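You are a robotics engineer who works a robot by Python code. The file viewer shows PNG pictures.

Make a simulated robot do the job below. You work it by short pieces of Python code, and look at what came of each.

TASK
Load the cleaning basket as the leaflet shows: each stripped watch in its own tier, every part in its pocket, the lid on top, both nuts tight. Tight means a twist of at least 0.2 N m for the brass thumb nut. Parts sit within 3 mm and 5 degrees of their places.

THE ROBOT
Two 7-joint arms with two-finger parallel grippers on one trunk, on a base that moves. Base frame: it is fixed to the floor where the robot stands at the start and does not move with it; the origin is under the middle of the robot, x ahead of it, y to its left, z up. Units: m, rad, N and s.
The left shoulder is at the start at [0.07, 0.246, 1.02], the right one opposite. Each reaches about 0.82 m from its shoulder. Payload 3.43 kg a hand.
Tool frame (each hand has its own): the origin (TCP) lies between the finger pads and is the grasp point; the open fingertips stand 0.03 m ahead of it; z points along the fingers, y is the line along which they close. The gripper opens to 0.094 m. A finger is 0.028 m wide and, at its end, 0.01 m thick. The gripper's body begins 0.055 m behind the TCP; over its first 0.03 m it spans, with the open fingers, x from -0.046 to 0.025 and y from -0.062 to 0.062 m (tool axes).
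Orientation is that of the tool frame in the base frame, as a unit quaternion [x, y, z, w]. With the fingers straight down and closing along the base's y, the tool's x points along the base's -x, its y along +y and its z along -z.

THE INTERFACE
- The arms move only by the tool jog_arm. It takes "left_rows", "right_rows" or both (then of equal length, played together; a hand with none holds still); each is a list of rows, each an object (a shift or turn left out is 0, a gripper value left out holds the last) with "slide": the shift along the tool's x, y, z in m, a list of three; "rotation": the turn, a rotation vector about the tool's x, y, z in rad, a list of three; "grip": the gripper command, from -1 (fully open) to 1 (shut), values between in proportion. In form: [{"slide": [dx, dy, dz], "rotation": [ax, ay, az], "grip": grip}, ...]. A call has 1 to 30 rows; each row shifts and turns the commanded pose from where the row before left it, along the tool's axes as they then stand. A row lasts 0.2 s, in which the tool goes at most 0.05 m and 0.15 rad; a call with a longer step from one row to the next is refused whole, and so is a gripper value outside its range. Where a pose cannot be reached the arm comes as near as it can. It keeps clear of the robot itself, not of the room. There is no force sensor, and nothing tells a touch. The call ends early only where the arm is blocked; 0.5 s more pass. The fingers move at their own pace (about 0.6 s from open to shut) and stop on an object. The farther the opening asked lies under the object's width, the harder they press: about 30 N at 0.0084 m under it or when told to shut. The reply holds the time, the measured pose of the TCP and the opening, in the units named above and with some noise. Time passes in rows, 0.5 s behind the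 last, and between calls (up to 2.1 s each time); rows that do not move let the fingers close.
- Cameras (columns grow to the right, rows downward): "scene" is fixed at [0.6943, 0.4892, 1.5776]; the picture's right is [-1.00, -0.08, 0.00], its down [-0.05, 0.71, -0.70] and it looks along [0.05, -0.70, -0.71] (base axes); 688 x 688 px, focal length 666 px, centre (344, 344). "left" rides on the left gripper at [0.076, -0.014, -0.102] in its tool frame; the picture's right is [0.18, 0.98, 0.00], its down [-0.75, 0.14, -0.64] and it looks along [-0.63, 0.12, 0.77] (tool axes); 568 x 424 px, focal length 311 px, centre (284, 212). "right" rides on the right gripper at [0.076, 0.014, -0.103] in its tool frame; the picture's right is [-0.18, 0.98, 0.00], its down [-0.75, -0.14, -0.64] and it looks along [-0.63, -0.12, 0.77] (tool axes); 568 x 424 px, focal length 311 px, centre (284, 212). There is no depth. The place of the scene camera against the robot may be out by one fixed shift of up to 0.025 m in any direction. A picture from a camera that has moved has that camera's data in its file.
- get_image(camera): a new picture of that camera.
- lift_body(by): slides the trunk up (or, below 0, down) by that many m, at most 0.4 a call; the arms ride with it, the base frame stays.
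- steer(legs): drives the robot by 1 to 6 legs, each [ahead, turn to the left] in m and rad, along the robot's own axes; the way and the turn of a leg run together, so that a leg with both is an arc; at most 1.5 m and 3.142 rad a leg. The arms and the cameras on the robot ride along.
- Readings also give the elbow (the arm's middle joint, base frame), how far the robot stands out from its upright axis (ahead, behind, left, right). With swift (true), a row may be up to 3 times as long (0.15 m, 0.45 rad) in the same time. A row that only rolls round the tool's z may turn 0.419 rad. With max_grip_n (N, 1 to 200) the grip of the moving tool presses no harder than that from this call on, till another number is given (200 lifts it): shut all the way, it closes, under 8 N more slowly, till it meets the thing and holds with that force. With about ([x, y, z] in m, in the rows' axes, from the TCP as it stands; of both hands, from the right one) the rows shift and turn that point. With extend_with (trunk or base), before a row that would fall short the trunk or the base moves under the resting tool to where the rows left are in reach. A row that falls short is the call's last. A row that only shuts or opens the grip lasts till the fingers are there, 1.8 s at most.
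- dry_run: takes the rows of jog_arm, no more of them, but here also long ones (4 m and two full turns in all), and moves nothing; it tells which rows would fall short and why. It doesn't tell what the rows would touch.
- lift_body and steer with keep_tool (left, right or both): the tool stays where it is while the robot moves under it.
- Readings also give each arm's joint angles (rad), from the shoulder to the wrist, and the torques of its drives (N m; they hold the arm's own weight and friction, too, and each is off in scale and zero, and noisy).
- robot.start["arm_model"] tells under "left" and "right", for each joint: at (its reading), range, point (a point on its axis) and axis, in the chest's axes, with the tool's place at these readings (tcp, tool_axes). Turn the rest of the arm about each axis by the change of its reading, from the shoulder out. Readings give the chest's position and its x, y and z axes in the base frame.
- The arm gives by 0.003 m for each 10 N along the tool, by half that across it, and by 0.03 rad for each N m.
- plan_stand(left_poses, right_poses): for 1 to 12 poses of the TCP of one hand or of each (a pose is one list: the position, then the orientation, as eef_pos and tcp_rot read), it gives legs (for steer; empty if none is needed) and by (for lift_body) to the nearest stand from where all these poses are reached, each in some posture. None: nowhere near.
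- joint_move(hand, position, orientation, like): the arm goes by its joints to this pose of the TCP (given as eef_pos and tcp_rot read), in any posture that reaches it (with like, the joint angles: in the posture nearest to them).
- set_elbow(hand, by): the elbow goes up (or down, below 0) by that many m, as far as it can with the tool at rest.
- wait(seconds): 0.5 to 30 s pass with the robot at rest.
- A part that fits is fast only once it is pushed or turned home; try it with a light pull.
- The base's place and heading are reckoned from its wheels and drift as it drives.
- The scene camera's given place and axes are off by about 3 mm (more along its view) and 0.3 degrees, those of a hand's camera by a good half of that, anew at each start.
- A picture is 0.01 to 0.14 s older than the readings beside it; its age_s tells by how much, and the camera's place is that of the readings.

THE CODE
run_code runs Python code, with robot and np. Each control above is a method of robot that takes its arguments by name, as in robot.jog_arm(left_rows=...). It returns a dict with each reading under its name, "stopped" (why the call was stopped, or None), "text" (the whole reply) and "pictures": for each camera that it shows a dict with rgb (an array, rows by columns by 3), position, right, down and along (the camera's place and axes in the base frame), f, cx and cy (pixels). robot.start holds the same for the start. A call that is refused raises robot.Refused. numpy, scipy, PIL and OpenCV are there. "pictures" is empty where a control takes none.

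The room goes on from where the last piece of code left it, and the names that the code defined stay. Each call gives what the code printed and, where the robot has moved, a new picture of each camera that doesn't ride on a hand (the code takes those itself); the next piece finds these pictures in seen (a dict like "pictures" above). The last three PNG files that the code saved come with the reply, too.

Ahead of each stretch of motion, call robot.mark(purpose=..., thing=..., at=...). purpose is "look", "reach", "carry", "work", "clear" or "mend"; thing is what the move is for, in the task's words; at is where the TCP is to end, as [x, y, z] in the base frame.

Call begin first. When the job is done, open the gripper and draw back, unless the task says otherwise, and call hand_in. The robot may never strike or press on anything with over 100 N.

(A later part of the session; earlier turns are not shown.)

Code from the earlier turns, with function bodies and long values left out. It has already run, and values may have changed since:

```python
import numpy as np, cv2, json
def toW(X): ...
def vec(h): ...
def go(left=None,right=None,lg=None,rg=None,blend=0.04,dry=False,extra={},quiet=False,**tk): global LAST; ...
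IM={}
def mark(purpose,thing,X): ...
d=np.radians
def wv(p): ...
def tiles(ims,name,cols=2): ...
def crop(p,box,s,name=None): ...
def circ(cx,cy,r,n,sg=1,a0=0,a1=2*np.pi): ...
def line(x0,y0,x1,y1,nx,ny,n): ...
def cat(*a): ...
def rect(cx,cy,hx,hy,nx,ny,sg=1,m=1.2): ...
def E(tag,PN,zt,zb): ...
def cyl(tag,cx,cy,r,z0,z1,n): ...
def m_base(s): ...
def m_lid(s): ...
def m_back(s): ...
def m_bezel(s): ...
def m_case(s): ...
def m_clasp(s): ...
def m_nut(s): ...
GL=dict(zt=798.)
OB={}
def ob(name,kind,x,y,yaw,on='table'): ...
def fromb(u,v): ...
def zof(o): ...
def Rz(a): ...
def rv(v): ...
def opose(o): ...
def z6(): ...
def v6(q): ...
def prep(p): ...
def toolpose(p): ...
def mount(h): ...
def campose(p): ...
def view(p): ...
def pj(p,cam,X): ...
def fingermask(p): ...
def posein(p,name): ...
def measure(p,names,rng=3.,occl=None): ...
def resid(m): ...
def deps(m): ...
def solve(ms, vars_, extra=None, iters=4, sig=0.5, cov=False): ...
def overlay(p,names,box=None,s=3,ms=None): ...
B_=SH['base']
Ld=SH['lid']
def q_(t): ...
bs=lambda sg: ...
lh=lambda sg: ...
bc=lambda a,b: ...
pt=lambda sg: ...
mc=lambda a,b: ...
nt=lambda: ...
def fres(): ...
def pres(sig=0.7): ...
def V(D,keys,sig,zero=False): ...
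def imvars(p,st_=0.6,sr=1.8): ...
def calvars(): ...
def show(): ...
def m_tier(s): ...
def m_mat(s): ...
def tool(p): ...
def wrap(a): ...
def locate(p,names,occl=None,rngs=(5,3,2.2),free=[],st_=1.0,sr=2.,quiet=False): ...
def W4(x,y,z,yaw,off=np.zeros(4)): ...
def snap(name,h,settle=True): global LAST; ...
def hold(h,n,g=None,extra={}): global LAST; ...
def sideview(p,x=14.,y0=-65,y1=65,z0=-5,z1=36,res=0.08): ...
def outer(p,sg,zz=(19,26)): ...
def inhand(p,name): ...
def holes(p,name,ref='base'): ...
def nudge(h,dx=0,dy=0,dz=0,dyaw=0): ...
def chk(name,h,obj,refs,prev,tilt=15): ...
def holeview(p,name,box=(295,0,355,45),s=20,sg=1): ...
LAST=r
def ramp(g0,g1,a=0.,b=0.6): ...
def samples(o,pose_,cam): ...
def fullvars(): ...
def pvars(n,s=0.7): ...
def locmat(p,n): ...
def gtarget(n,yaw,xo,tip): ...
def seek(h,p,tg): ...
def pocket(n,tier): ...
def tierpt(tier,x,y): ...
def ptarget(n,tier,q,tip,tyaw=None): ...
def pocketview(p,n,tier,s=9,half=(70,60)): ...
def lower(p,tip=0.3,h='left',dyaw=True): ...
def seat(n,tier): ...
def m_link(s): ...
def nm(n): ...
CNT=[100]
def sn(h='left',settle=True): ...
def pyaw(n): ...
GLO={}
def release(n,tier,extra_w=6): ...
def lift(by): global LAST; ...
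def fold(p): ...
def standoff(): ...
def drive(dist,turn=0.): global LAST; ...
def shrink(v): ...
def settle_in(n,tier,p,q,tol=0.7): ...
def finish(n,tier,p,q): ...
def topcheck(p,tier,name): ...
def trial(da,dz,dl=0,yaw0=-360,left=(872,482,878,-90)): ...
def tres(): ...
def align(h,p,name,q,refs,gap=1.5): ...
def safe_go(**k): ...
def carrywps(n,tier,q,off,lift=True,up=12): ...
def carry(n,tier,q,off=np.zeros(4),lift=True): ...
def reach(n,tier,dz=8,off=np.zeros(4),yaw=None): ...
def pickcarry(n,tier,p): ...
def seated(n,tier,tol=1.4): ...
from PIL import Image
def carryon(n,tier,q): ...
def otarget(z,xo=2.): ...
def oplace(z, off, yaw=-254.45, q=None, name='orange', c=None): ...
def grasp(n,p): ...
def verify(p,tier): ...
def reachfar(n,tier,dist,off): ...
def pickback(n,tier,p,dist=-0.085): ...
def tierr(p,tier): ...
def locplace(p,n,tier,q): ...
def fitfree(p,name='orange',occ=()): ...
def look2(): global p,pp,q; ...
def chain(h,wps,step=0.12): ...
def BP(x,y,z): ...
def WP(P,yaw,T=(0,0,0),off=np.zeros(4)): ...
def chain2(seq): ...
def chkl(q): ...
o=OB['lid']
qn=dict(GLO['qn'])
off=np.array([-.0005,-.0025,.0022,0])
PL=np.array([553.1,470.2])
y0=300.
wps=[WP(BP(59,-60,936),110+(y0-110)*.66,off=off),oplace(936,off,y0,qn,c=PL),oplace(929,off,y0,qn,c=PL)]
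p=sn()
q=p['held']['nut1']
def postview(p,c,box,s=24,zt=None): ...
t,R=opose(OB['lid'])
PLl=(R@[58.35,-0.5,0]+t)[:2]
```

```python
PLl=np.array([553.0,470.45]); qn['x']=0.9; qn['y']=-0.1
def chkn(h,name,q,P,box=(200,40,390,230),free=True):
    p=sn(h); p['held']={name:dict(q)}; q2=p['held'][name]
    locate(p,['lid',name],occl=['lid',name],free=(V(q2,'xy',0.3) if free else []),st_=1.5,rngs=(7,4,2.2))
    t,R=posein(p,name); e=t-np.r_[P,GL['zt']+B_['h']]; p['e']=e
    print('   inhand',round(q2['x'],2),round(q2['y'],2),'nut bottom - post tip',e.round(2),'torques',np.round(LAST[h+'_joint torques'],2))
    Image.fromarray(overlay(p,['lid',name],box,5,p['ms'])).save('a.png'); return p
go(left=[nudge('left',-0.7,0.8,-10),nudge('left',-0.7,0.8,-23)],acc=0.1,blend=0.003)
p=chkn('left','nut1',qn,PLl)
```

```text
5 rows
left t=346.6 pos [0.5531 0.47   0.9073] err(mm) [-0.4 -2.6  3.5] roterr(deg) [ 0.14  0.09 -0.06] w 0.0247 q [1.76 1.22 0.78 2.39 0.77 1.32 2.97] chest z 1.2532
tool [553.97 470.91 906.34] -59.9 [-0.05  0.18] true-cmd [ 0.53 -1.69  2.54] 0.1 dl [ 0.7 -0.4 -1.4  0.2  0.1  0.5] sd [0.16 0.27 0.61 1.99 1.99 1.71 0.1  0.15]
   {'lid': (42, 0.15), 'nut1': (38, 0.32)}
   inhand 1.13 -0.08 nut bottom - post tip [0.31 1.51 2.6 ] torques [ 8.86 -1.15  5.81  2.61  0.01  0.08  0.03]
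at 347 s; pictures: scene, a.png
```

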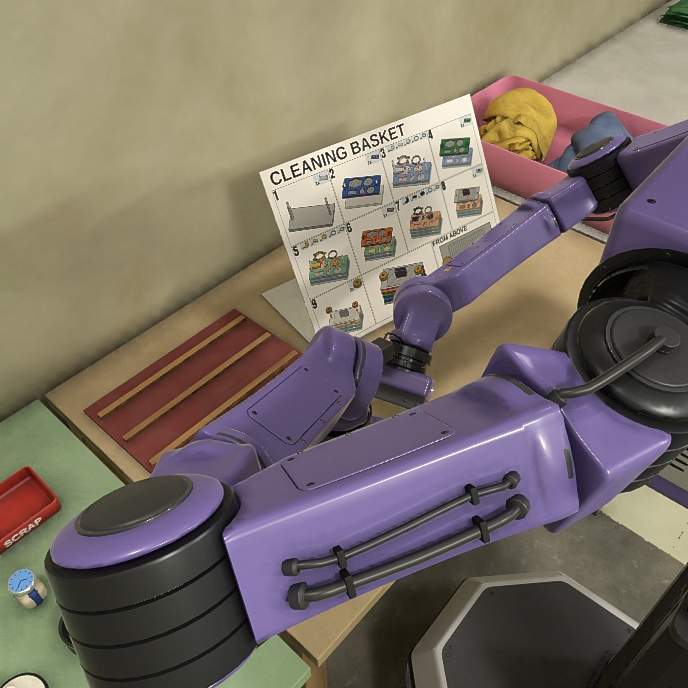

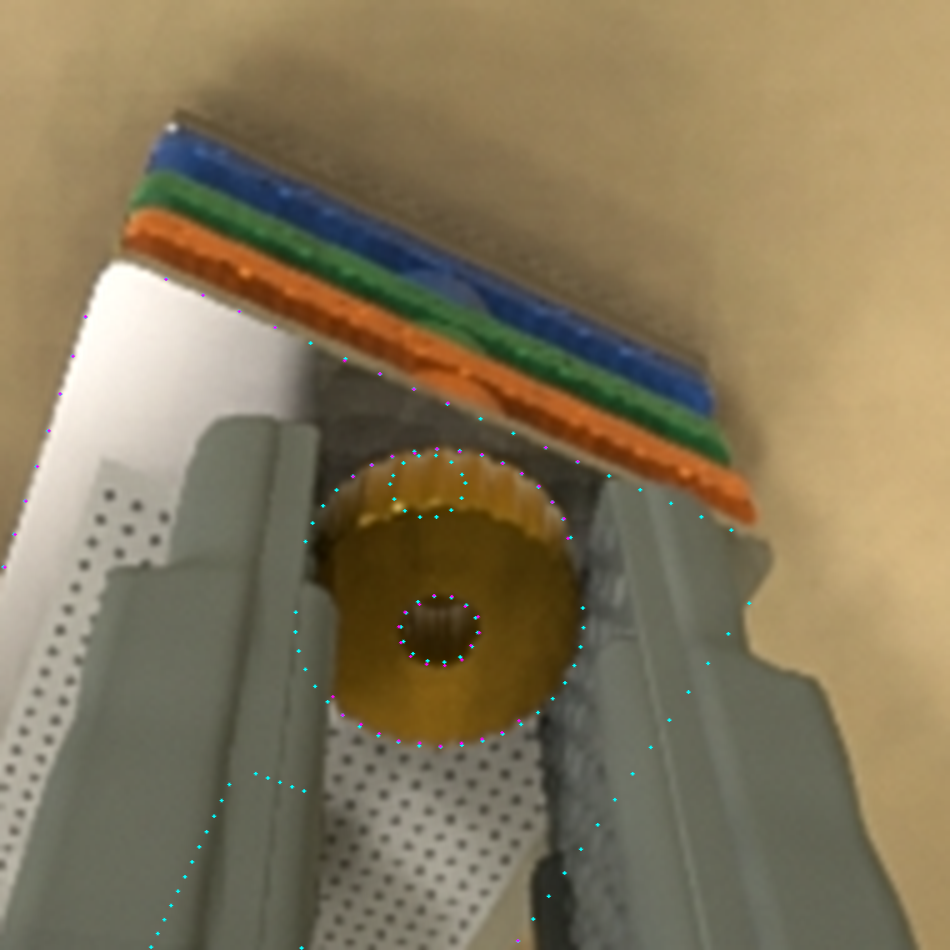

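```python
qn['x']=1.0
go(left=[nudge('left',-0.25,-1.45,-1.6,-4)],acc=0.05)
p=chkn('left','nut1',qn,PLl)
```

```text
7 rows
left t=348.9 pos [0.5529 0.4669 0.9046] err(mm) [-0.3 -4.3  2.4] roterr(deg) [0.25 0.06 0.13] w 0.0247 q [1.76 1.2  0.77 2.39 0.77 1.31 2.92] chest z 1.2532
tool [552.77 468.42 904.14] -63.79 [-0.05  0.22] true-cmd [-0.43 -2.74  1.94] 0.21 dl [ 0.1  0.3 -1.   0.1 -0.2 -0. ] sd [0.15 0.21 0.48 1.99 1.93 1.78 0.11 0.14]
   {'lid': (47, 0.11), 'nut1': (38, 0.3)}
   inhand 1.13 -0.04 nut bottom - post tip [-0.8 -0.9  0.4] torques [ 8.97 -2.09  5.45  2.48  0.    0.02 -0.01]
at 349 s; pictures: scene, a.png
```

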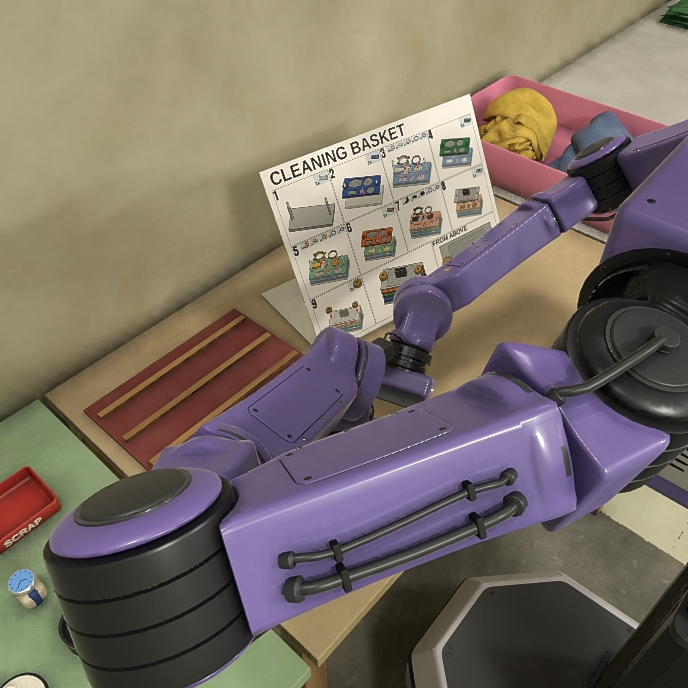

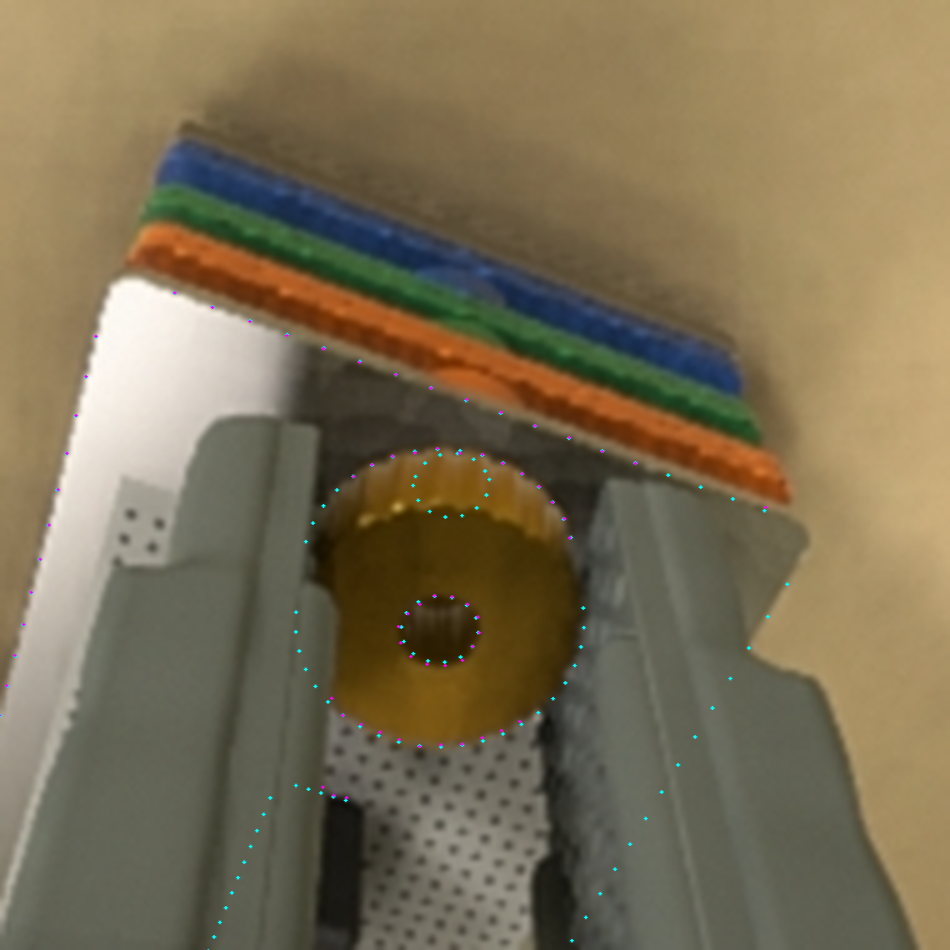

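```python
go(left=[nudge('left',0.3,0.3,-1),nudge('left',0.3,0.3,-4)],vmax=0.003,acc=0.05,blend=0.0005)
p=chkn('left','nut1',qn,PLl)
```

```text
11 rows
left t=351.6 pos [0.5529 0.4684 0.9022] err(mm) [-0.6 -3.1  4. ] roterr(deg) [0.25 0.06 0.13] w 0.0247 q [1.76 1.2  0.77 2.38 0.77 1.3  2.92] chest z 1.2532
tool [553.97 469.45 900.74] -63.76 [-0.08  0.23] true-cmd [ 0.48 -2.    2.54] 0.24 dl [ 0.7  0.2 -1.   0.2 -0.3  0.4] sd [0.15 0.23 0.5  1.99 1.94 1.76 0.1  0.14]
   {'lid': (45, 0.14), 'nut1': (38, 0.3)}
   inhand 1.16 -0.05 nut bottom - post tip [ 0.36  0.16 -3.  ] torques [ 8.71 -2.    5.91  2.31  0.03  0.   -0.01]
at 352 s; pictures: scene, a.png
```

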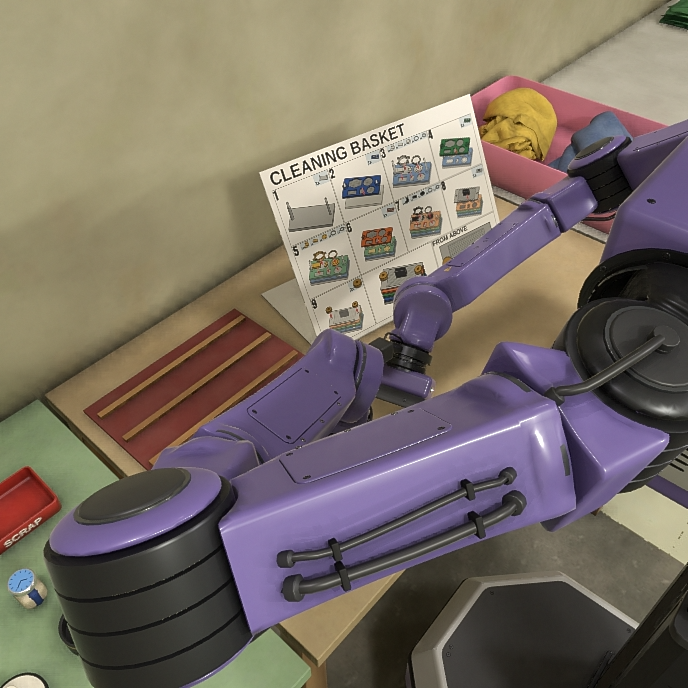

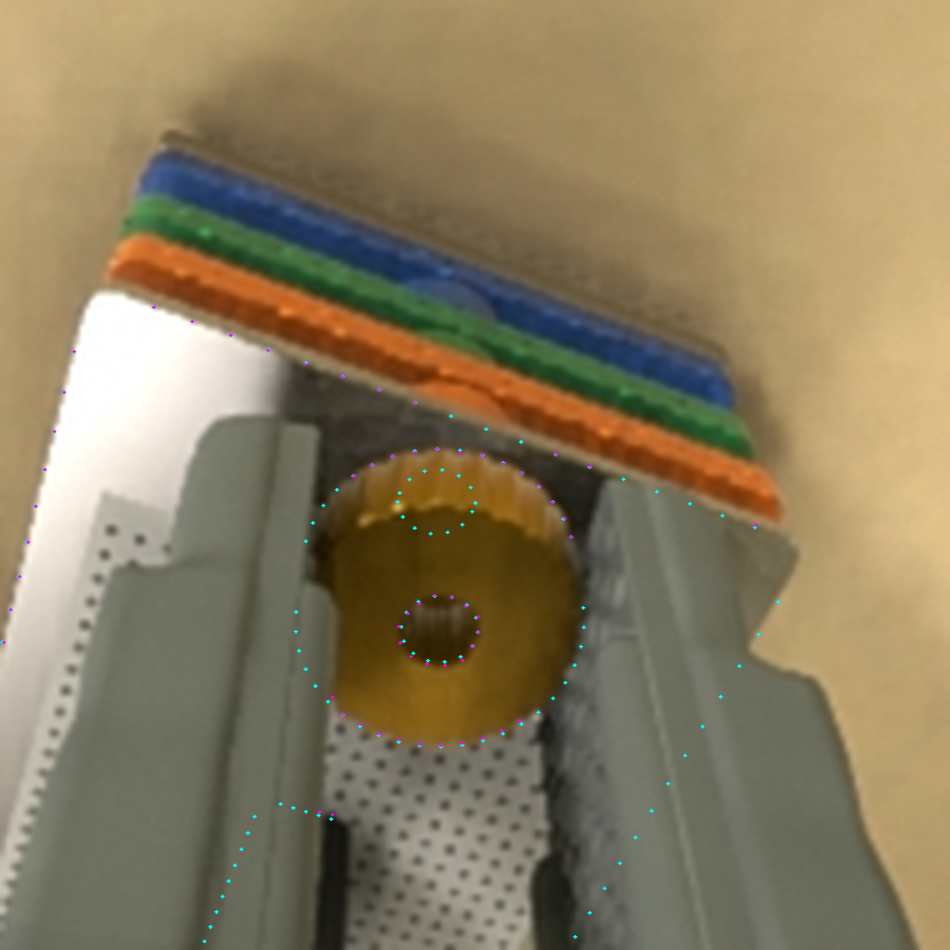

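```python
go(left=[nudge('left',0,0,-3)],vmax=0.003,acc=0.05)
p=chkn('left','nut1',qn,PLl)
```

```text
9 rows
left t=354.0 pos [0.5532 0.4693 0.8985] err(mm) [-0.3 -2.1  3.3] roterr(deg) [0.14 0.08 0.13] w 0.0247 q [1.75 1.19 0.77 2.38 0.76 1.29 2.93] chest z 1.2532
tool [553.85 470.14 897.77] -63.74 [-0.07  0.25] true-cmd [ 0.36 -1.31  2.57] 0.26 dl [ 0.2 -0.7 -1.   0.1 -0.1  0.3] sd [0.15 0.26 0.54 1.99 1.96 1.79 0.11 0.14]
   {'lid': (37, 0.15), 'nut1': (38, 0.36)}
   inhand 1.15 -0.06 nut bottom - post tip [ 0.25  0.85 -5.97] torques [ 8.57 -1.91  6.03  2.47  0.07  0.07  0.02]
at 355 s; pictures: scene, a.png
```

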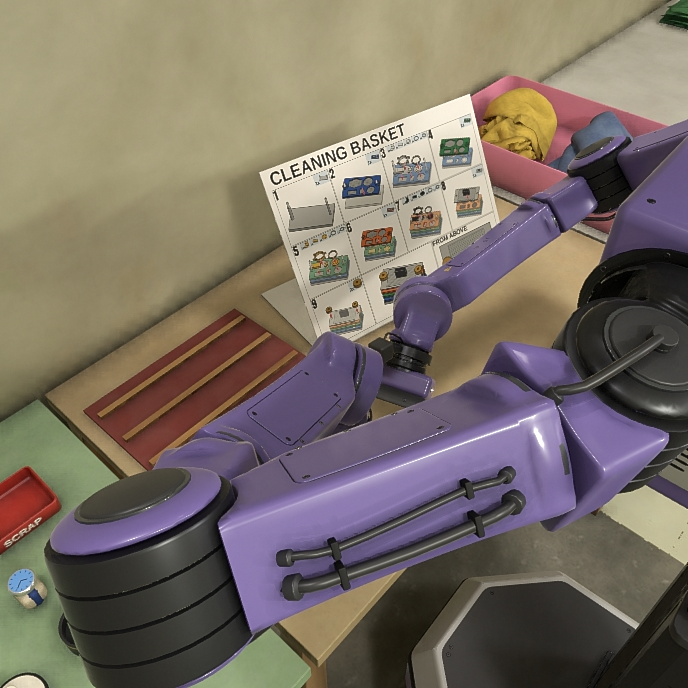

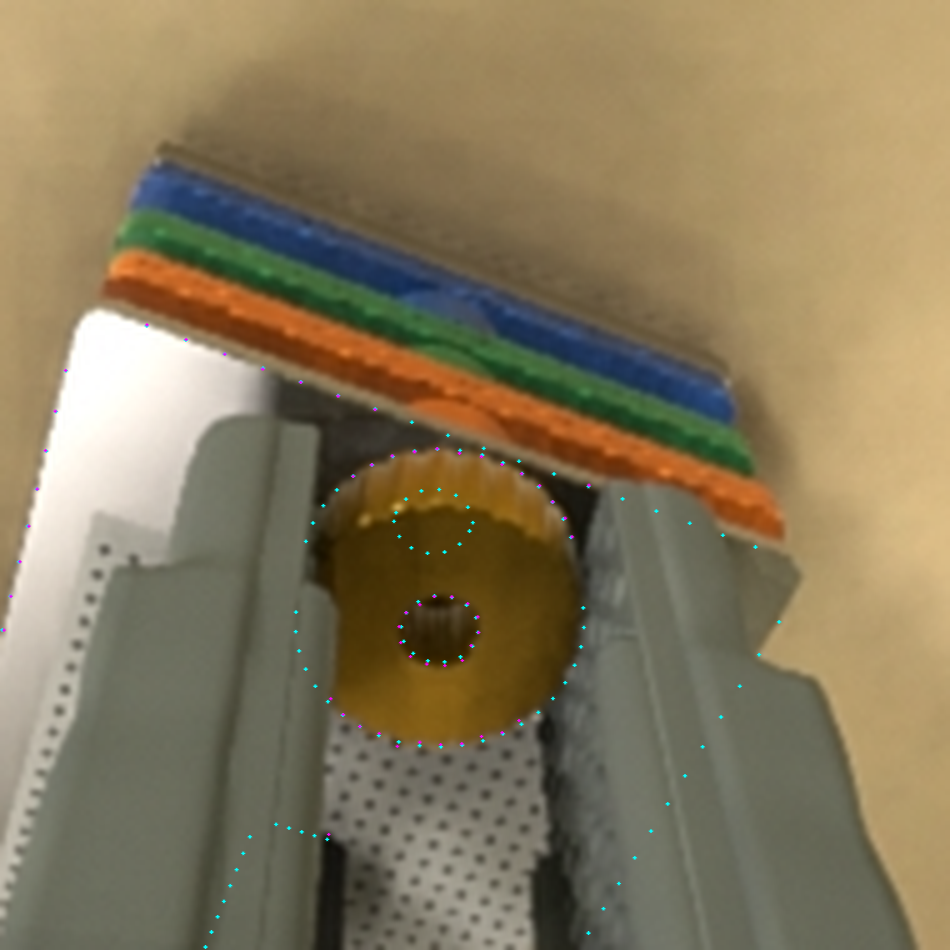

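```python
go(left=[nudge('left',-0.1,-0.3,-2.5)],vmax=0.003,acc=0.05)
p=chkn('left','nut1',qn,PLl)
```

```text
9 rows
left t=356.4 pos [0.5541 0.4698 0.8967] err(mm) [ 0.7 -1.3  4. ] roterr(deg) [0.25 0.06 0.13] w 0.0234 q [1.74 1.19 0.77 2.37 0.76 1.29 2.93] chest z 1.2533
tool [553.74 470.31 896.01] -63.73 [-0.04  0.28] true-cmd [ 0.35 -0.84  3.31] 0.27 dl [ 0.3 -0.  -1.2  0.2 -0.1  0.4] sd [0.15 0.28 0.58 1.99 1.97 1.82 0.12 0.13]
   {'lid': (33, 0.12), 'nut1': (36, 0.34)}
   inhand 0.79 -0.12 nut bottom - post tip [ 0.26  0.69 -7.73] torques [ 7.52 -2.37  4.69  3.6   0.4  -0.2   0.02]
at 357 s; pictures: scene, a.png
```

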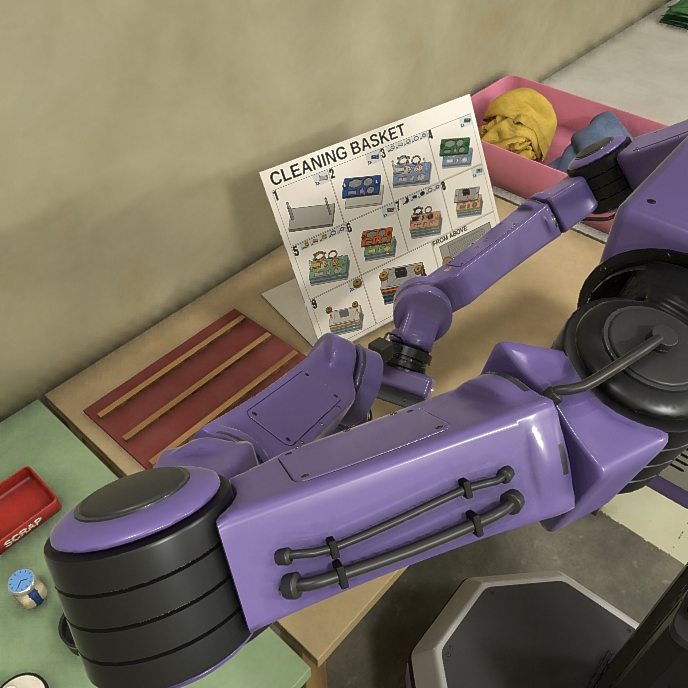

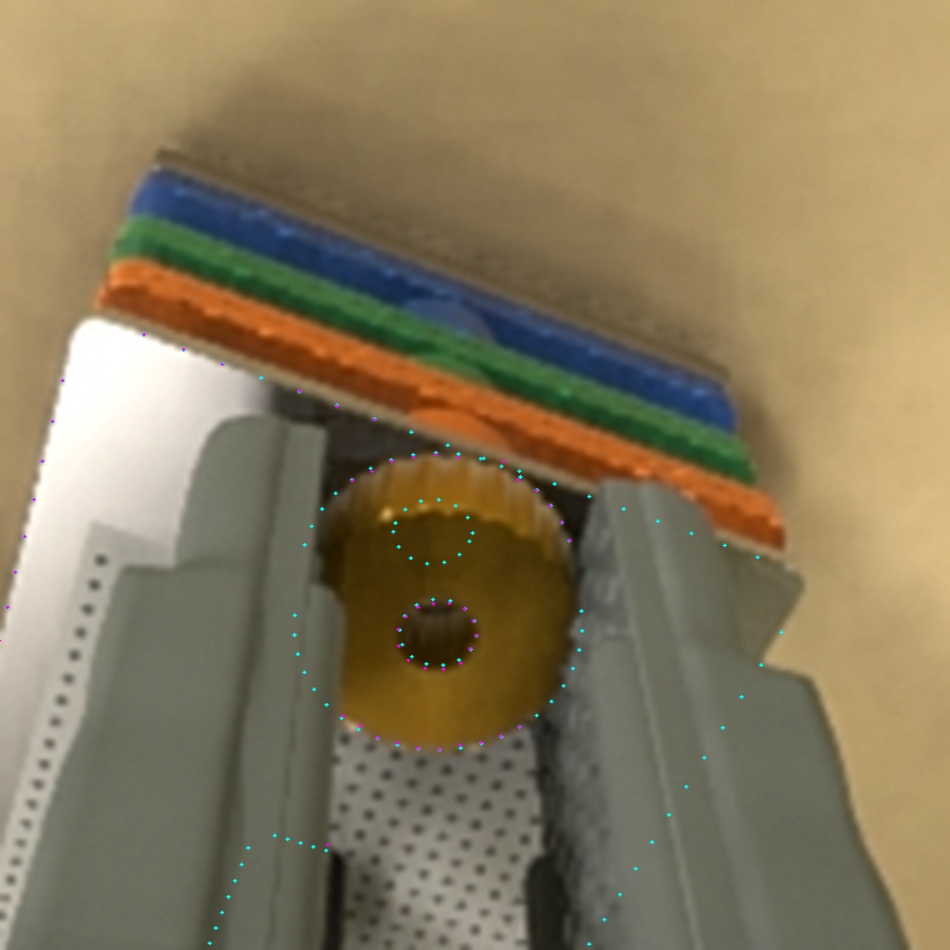

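```python
def turn(h,deg,dz,q,dxy=(0,0),**k):
    c=vec(h); ax=lambda y:np.array([np.cos(y+np.pi),np.sin(y+np.pi)])*q['x']/1000+np.array([np.sin(y+np.pi),-np.cos(y+np.pi)])*q['y']/1000
    C=c[:2]+ax(c[3]); m=max(2,int(abs(deg)/15)); wps=[]
    for i in range(1,m+1):
        y=c[3]+d(deg)*i/m; wps.append([*(C+np.array(dxy)/1000*i/m-ax(y)),c[2]+dz/1000*i/m,y])
    r=go(**{h:wps},blend=1.,**k); print('   torques at stop',np.round(r[h+'_joint torques'],2)); return r
mark('work','brass thumb nut',np.r_[PLl,893.5]/1000)
qn.update(x=0.85,y=-0.1)
turn('left',-90,-0.5,qn)
p=chkn('left','nut1',qn,PLl); print(np.round(LAST['right_joint torques'],2))
```

```text
14 rows
left t=360.0 pos [0.5535 0.4699 0.8964] err(mm) [ 1.3 -1.5  4.2] roterr(deg) [ 0.12 -0.2   0.03] w 0.0234 q [1.98 1.04 0.5  2.38 0.86 1.11 1.5 ] chest z 1.2526
   torques at stop [ 9.24 -3.61  5.71  3.12  0.34 -0.57 -0.03]
tool [552.79 470.16 896.85] -153.81 [0.18 0.16] true-cmd [ 0.59 -1.25  4.65] 0.19 dl [ 0.2  0.4 -0.1 -1.8 -1.   0.7] sd [0.13 0.18 0.28 1.73 1.89 1.36 0.1  0.15]
   {'lid': (94, 0.37), 'nut1': (36, 0.33)}
   inhand 0.66 -0.18 nut bottom - post tip [ 0.41  0.26 -6.89] torques [ 9.   -3.6   5.92  3.44  0.21 -0.49 -0.02]
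[18.09 -3.29  4.69  3.13  0.53 -0.22  0.05]
at 361 s; pictures: scene, a.png
```

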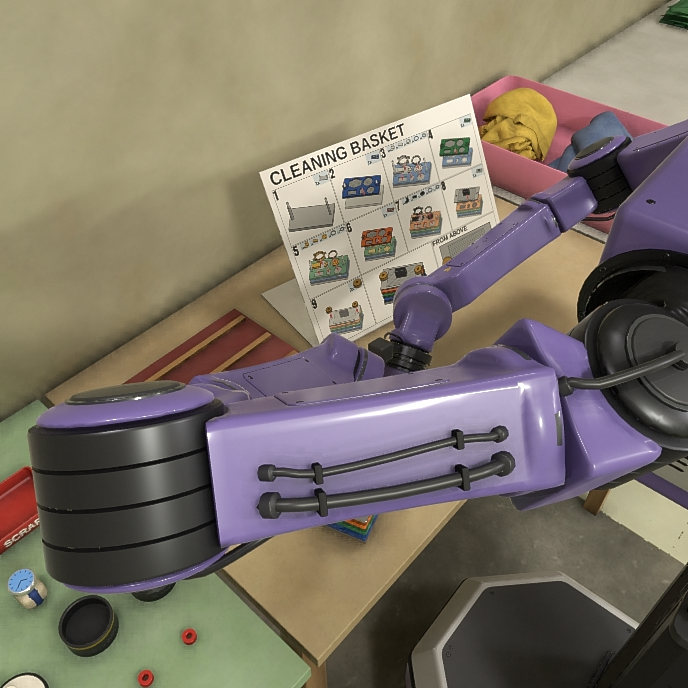

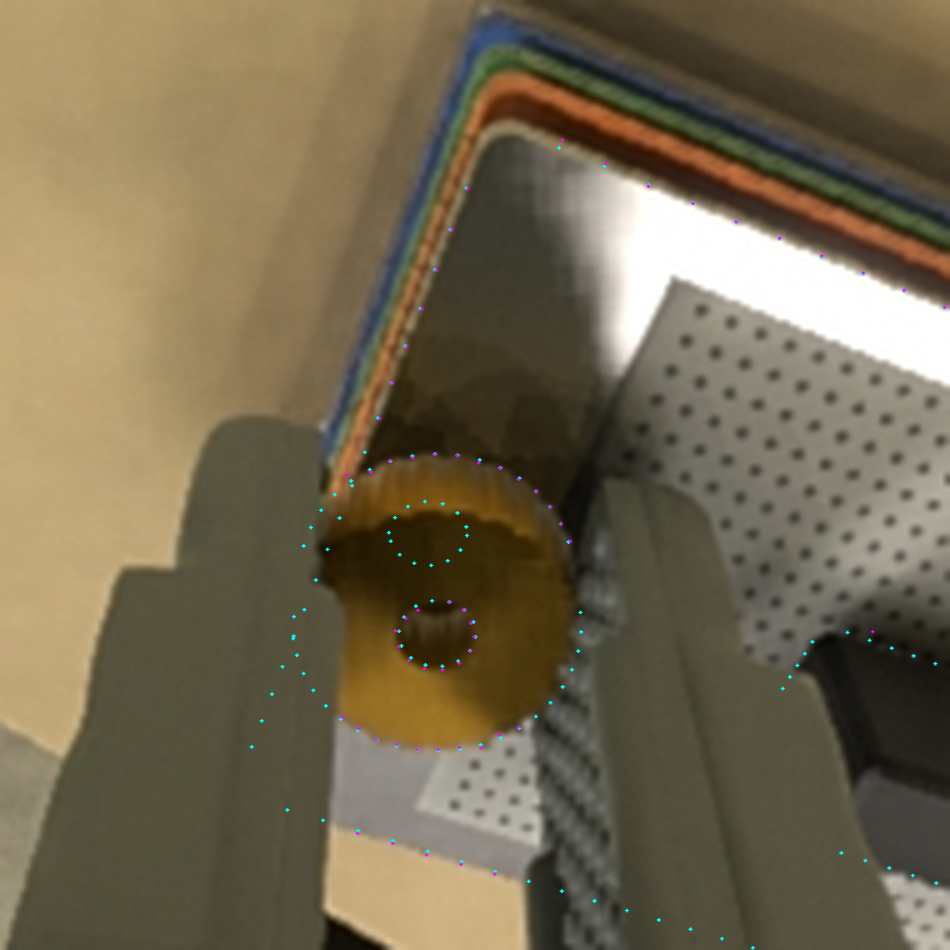

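```python
qn.update(x=0.7,y=-0.15)
turn('left',-125,-0.3,qn,dxy=(-0.3,0.3))
p=chkn('left','nut1',qn,PLl); print(np.round(LAST['right_joint torques'],2))
```

```text
19 rows
left t=364.6 pos [0.5544 0.4704 0.8964] err(mm) [ 1.9 -2.4  4.5] roterr(deg) [ 0.04 -0.16  0.32] w 0.0234 q [ 2.22  0.6   0.2   2.38  1.08  0.64 -0.32] chest z 1.2522
   torques at stop [11.04 -2.98  3.2   0.61  0.12 -0.05 -0.03]
tool [553.4  471.14 895.31] 81.42 [0.2  0.03] true-cmd [ 0.96 -1.73  3.41] 0.42 dl [-0.5  0.1 -1.8  0.4 -0.7 -0.4] sd [0.12 0.15 0.33 1.97 1.9  1.82 0.11 0.16]
   {'lid': (50, 0.32), 'nut1': (35, 0.27)}
   inhand 0.7 -0.11 nut bottom - post tip [ 0.53 -0.   -8.44] torques [10.87 -2.82  3.46  0.44 -0.04  0.03  0.13]
[17.85 -2.98  4.51  3.19  0.45 -0.16  0.09]
at 365 s; pictures: scene, a.png
```

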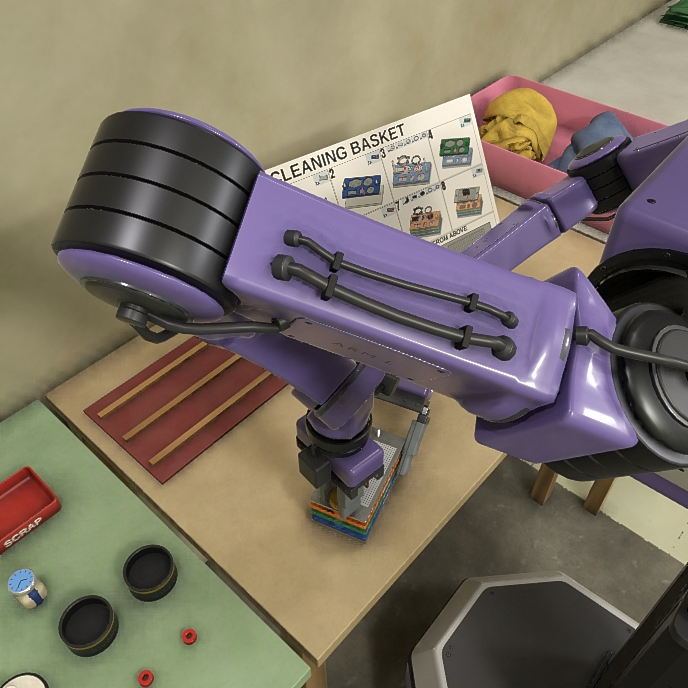

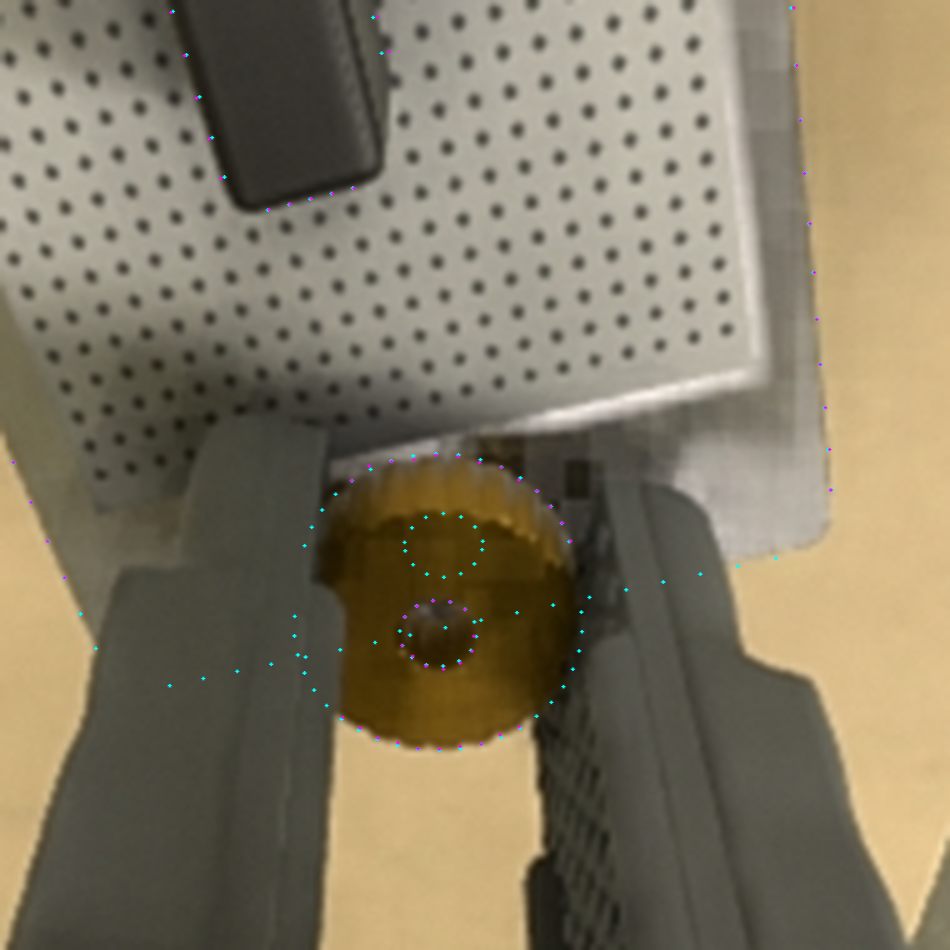

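```python
c=vec('left')
for deg in (130,170,210):
    print(deg,end=' '); chain2([('left',[c[0],c[1],c[2],c[3]-d(deg/2)]),('left',[c[0],c[1],c[2],c[3]-d(deg)])])
turn('left',-110,-0.4,qn,dxy=(-0.2,0.2))
p=chkn('left','nut1',qn,PLl); print(np.round(LAST['right_joint torques'],2))
```

```text
130 2 [0, 1] every row is in reach
170 2 [0, 1] every row is in reach
210 2 [0, 1] every row is in reach
17 rows
left t=368.8 pos [0.554  0.471  0.8955] err(mm) [ 1.  -1.1  4. ] roterr(deg) [ 0.13 -0.22  0.26] w 0.0234 q [ 2.28  0.08  0.05  2.37  0.8   0.14 -1.4 ] chest z 1.2551
   torques at stop [10.96 -1.1   0.02  0.08 -0.02 -0.21  0.01]
tool [554.78 469.83 895.16] -28.86 [-0.03  0.01] true-cmd [ 1.82 -2.31  3.66] 0.14 dl [ 1.4 -1.7 -0.2 -0.8  0.1  0.2] sd [0.16 0.19 0.36 1.82 1.98 1.48 0.12 0.17]
   {'lid': (59, 0.23), 'nut1': (37, 0.46)}
   inhand 0.68 -0.15 nut bottom - post tip [ 1.09 -0.42 -8.59] torques [10.81 -0.78 -0.06  0.19 -0.01 -0.03 -0.05]
[17.79 -2.24  4.45  3.2   0.51 -0.14  0.04]
at 369 s; pictures: scene, a.png
```

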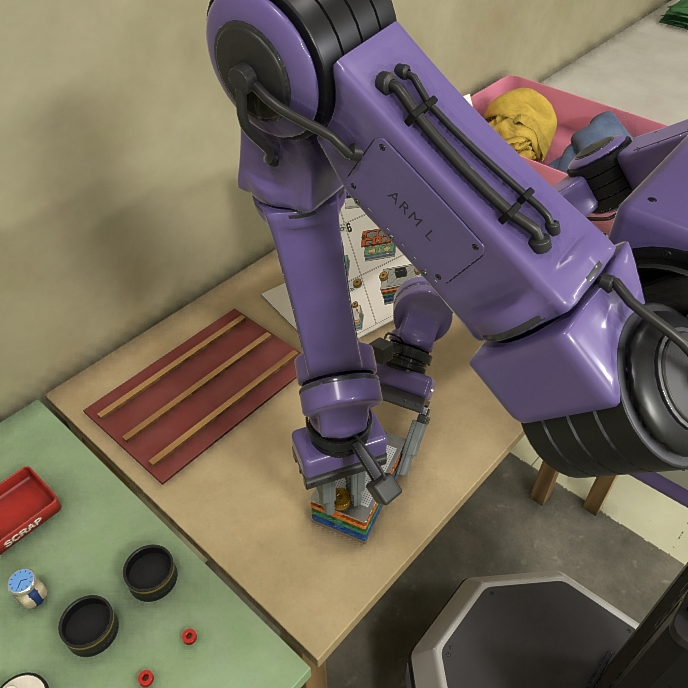

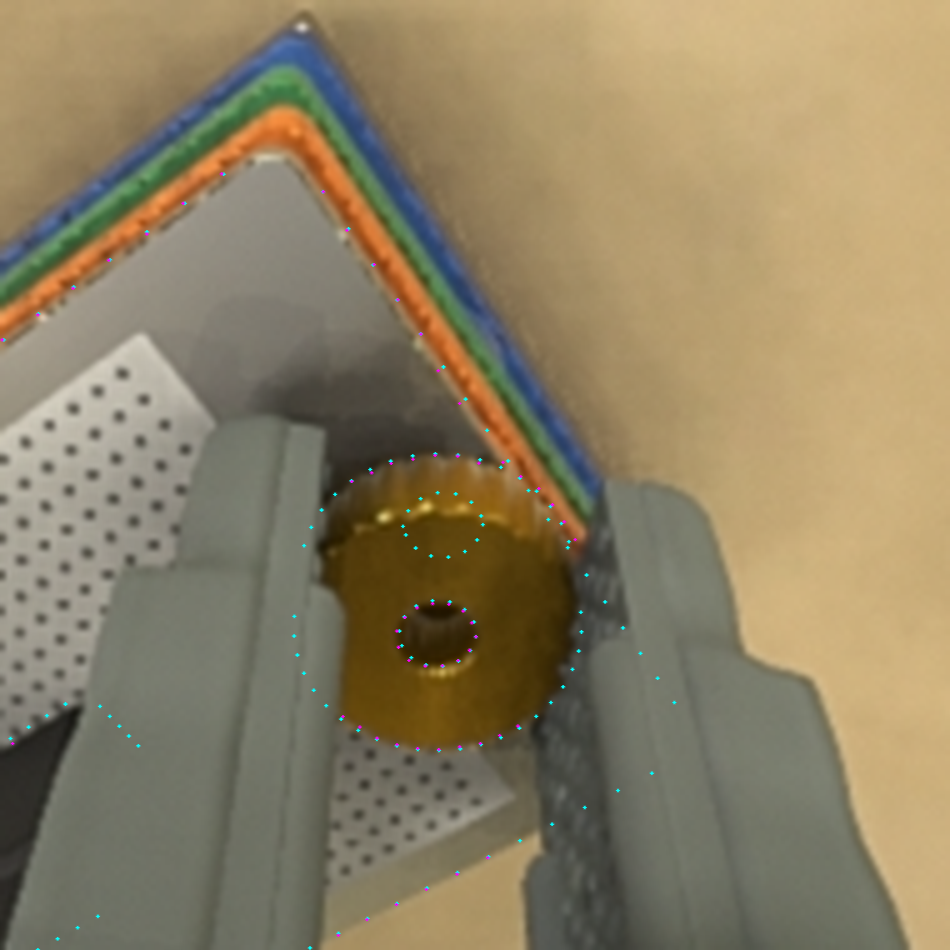

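```python
c=vec('left')
def maxroll(h,sgn,step=20,N=24):
    c=vec(h); rows=[dict(rotation=[0,0,float(d(-sgn*step))]) for i in range(N)]
    r=robot.dry_run(**{h+'_rows':rows}); print(r['text'][:300])
maxroll('left',-1)
```

```text
left hand would fall short: row 12, 13, 14, 15, 16, 17, 18, 19, 20 (row 12: the arm would meet the robot's body; short by 0.0 m and 0.367 rad; another posture of the arm reaches the last pose; with extend_with the robot looks for a place from which the rows are in reach)
at 369 s; pictures: scene
```

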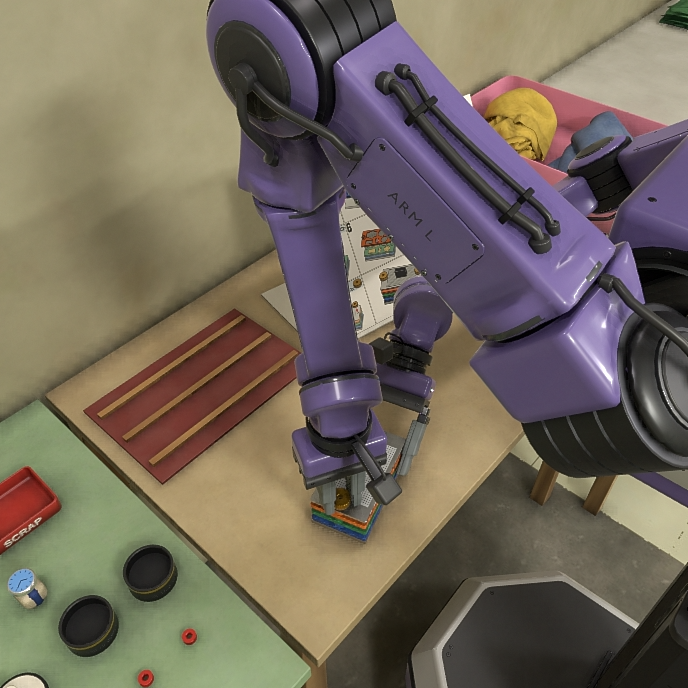

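```python
turn('left',-100,-0.2,qn,dxy=(-0.4,0.2))
p=chkn('left','nut1',qn,PLl); print(np.round(LAST['right_joint torques'],2))
if abs(LAST['left_joint torques'][6])<0.15:
    maxroll('left',-1,10,14)
```

```text
16 rows
left t=372.8 pos [0.552  0.4696 0.8954] err(mm) [ 0.5 -2.3  4.1] roterr(deg) [ 0.24 -0.09 -0.16] w 0.0234 q [ 2.29 -0.04  0.02  2.37 -0.14  0.1  -2.12] chest z 1.2551
   torques at stop [10.62 -0.22 -0.64  1.66 -0.07 -0.42 -0.02]
tool [552.53 470.57 896.64] -129.07 [0.14 0.24] true-cmd [ 0.98 -1.35  5.34] -0.07 dl [-0.3 -0.3  1.1 -0.4 -0.2 -0.1] sd [0.14 0.23 0.47 1.95 1.98 1.58 0.1  0.12]
   {'lid': (60, 0.14), 'nut1': (36, 0.26)}
   inhand 0.6 -0.1 nut bottom - post tip [-0.09  0.79 -7.11] torques [10.62 -0.05  0.04  1.93 -0.02 -0.5  -0.02]
[17.85 -1.52  4.45  2.9   0.4  -0.19  0.1 ]
left hand would fall short: row 13, 14 (row 13: the arm would meet the robot's body; short by 0.001 m and 0.209 rad; another posture of the arm reaches the last pose; with extend_with the robot looks for a place from which the rows are in reach)
at 373 s; pictures: scene, a.png
```

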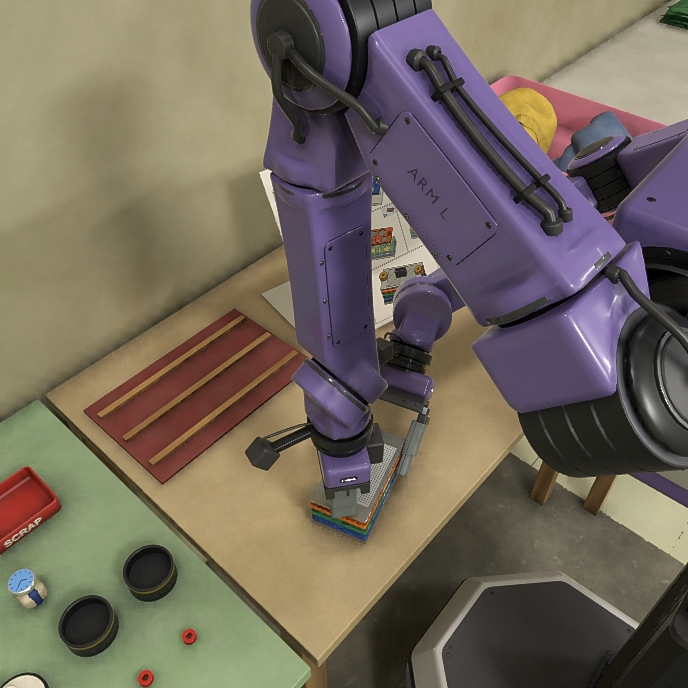

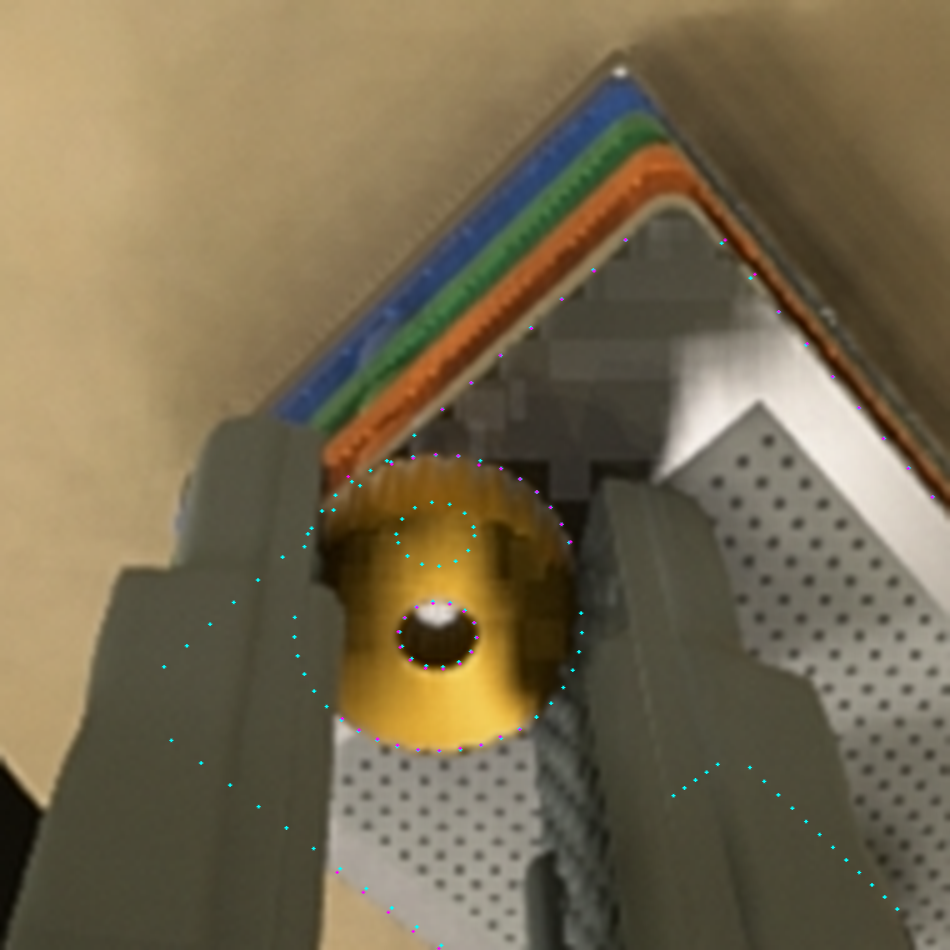

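```python
qn.update(x=0.62,y=-0.12)
turn('left',-95,-0.2,qn)
p=chkn('left','nut1',qn,PLl); print(np.round(LAST['right_joint torques'],2))
ks=[f'I{CNT[0]-i}' for i in range(5,-1,-1)]
tiles([np.array(crop(IM[k],(272,150,304,182),17)) for k in ks[:3]],'b.png'); tiles([np.array(crop(IM[k],(272,150,304,182),17)) for k in ks[3:]],'c.png')
```

```text
15 rows
left t=376.8 pos [0.5519 0.4696 0.8941] err(mm) [ 0.6 -3.2  3. ] roterr(deg) [ 0.11 -0.12  0.33] w 0.0234 q [ 2.29 -0.2  -0.02  2.37 -1.06  0.2  -2.82] chest z 1.2549
   torques at stop [11.68  0.1  -1.43  0.32 -0.07  0.1   0.07]
tool [551.93 470.69 893.99] 136.47 [0.03 0.01] true-cmd [ 0.62 -2.13  2.89] 0.47 dl [-0.1 -0.1 -0.9 -0.3  1.4 -0.4] sd [0.13 0.11 0.32 1.9  1.8  1.72 0.11 0.13]
   {'lid': (58, 0.31), 'nut1': (37, 0.25)}
   inhand 0.61 -0.08 nut bottom - post tip [-0.55 -0.12 -9.76] torques [11.6   0.72 -1.26  0.14  0.11  0.1   0.05]
[17.56 -3.18  4.33  3.25  0.5  -0.13  0.12]
at 377 s; pictures: scene, a.png, b.png, c.png
```

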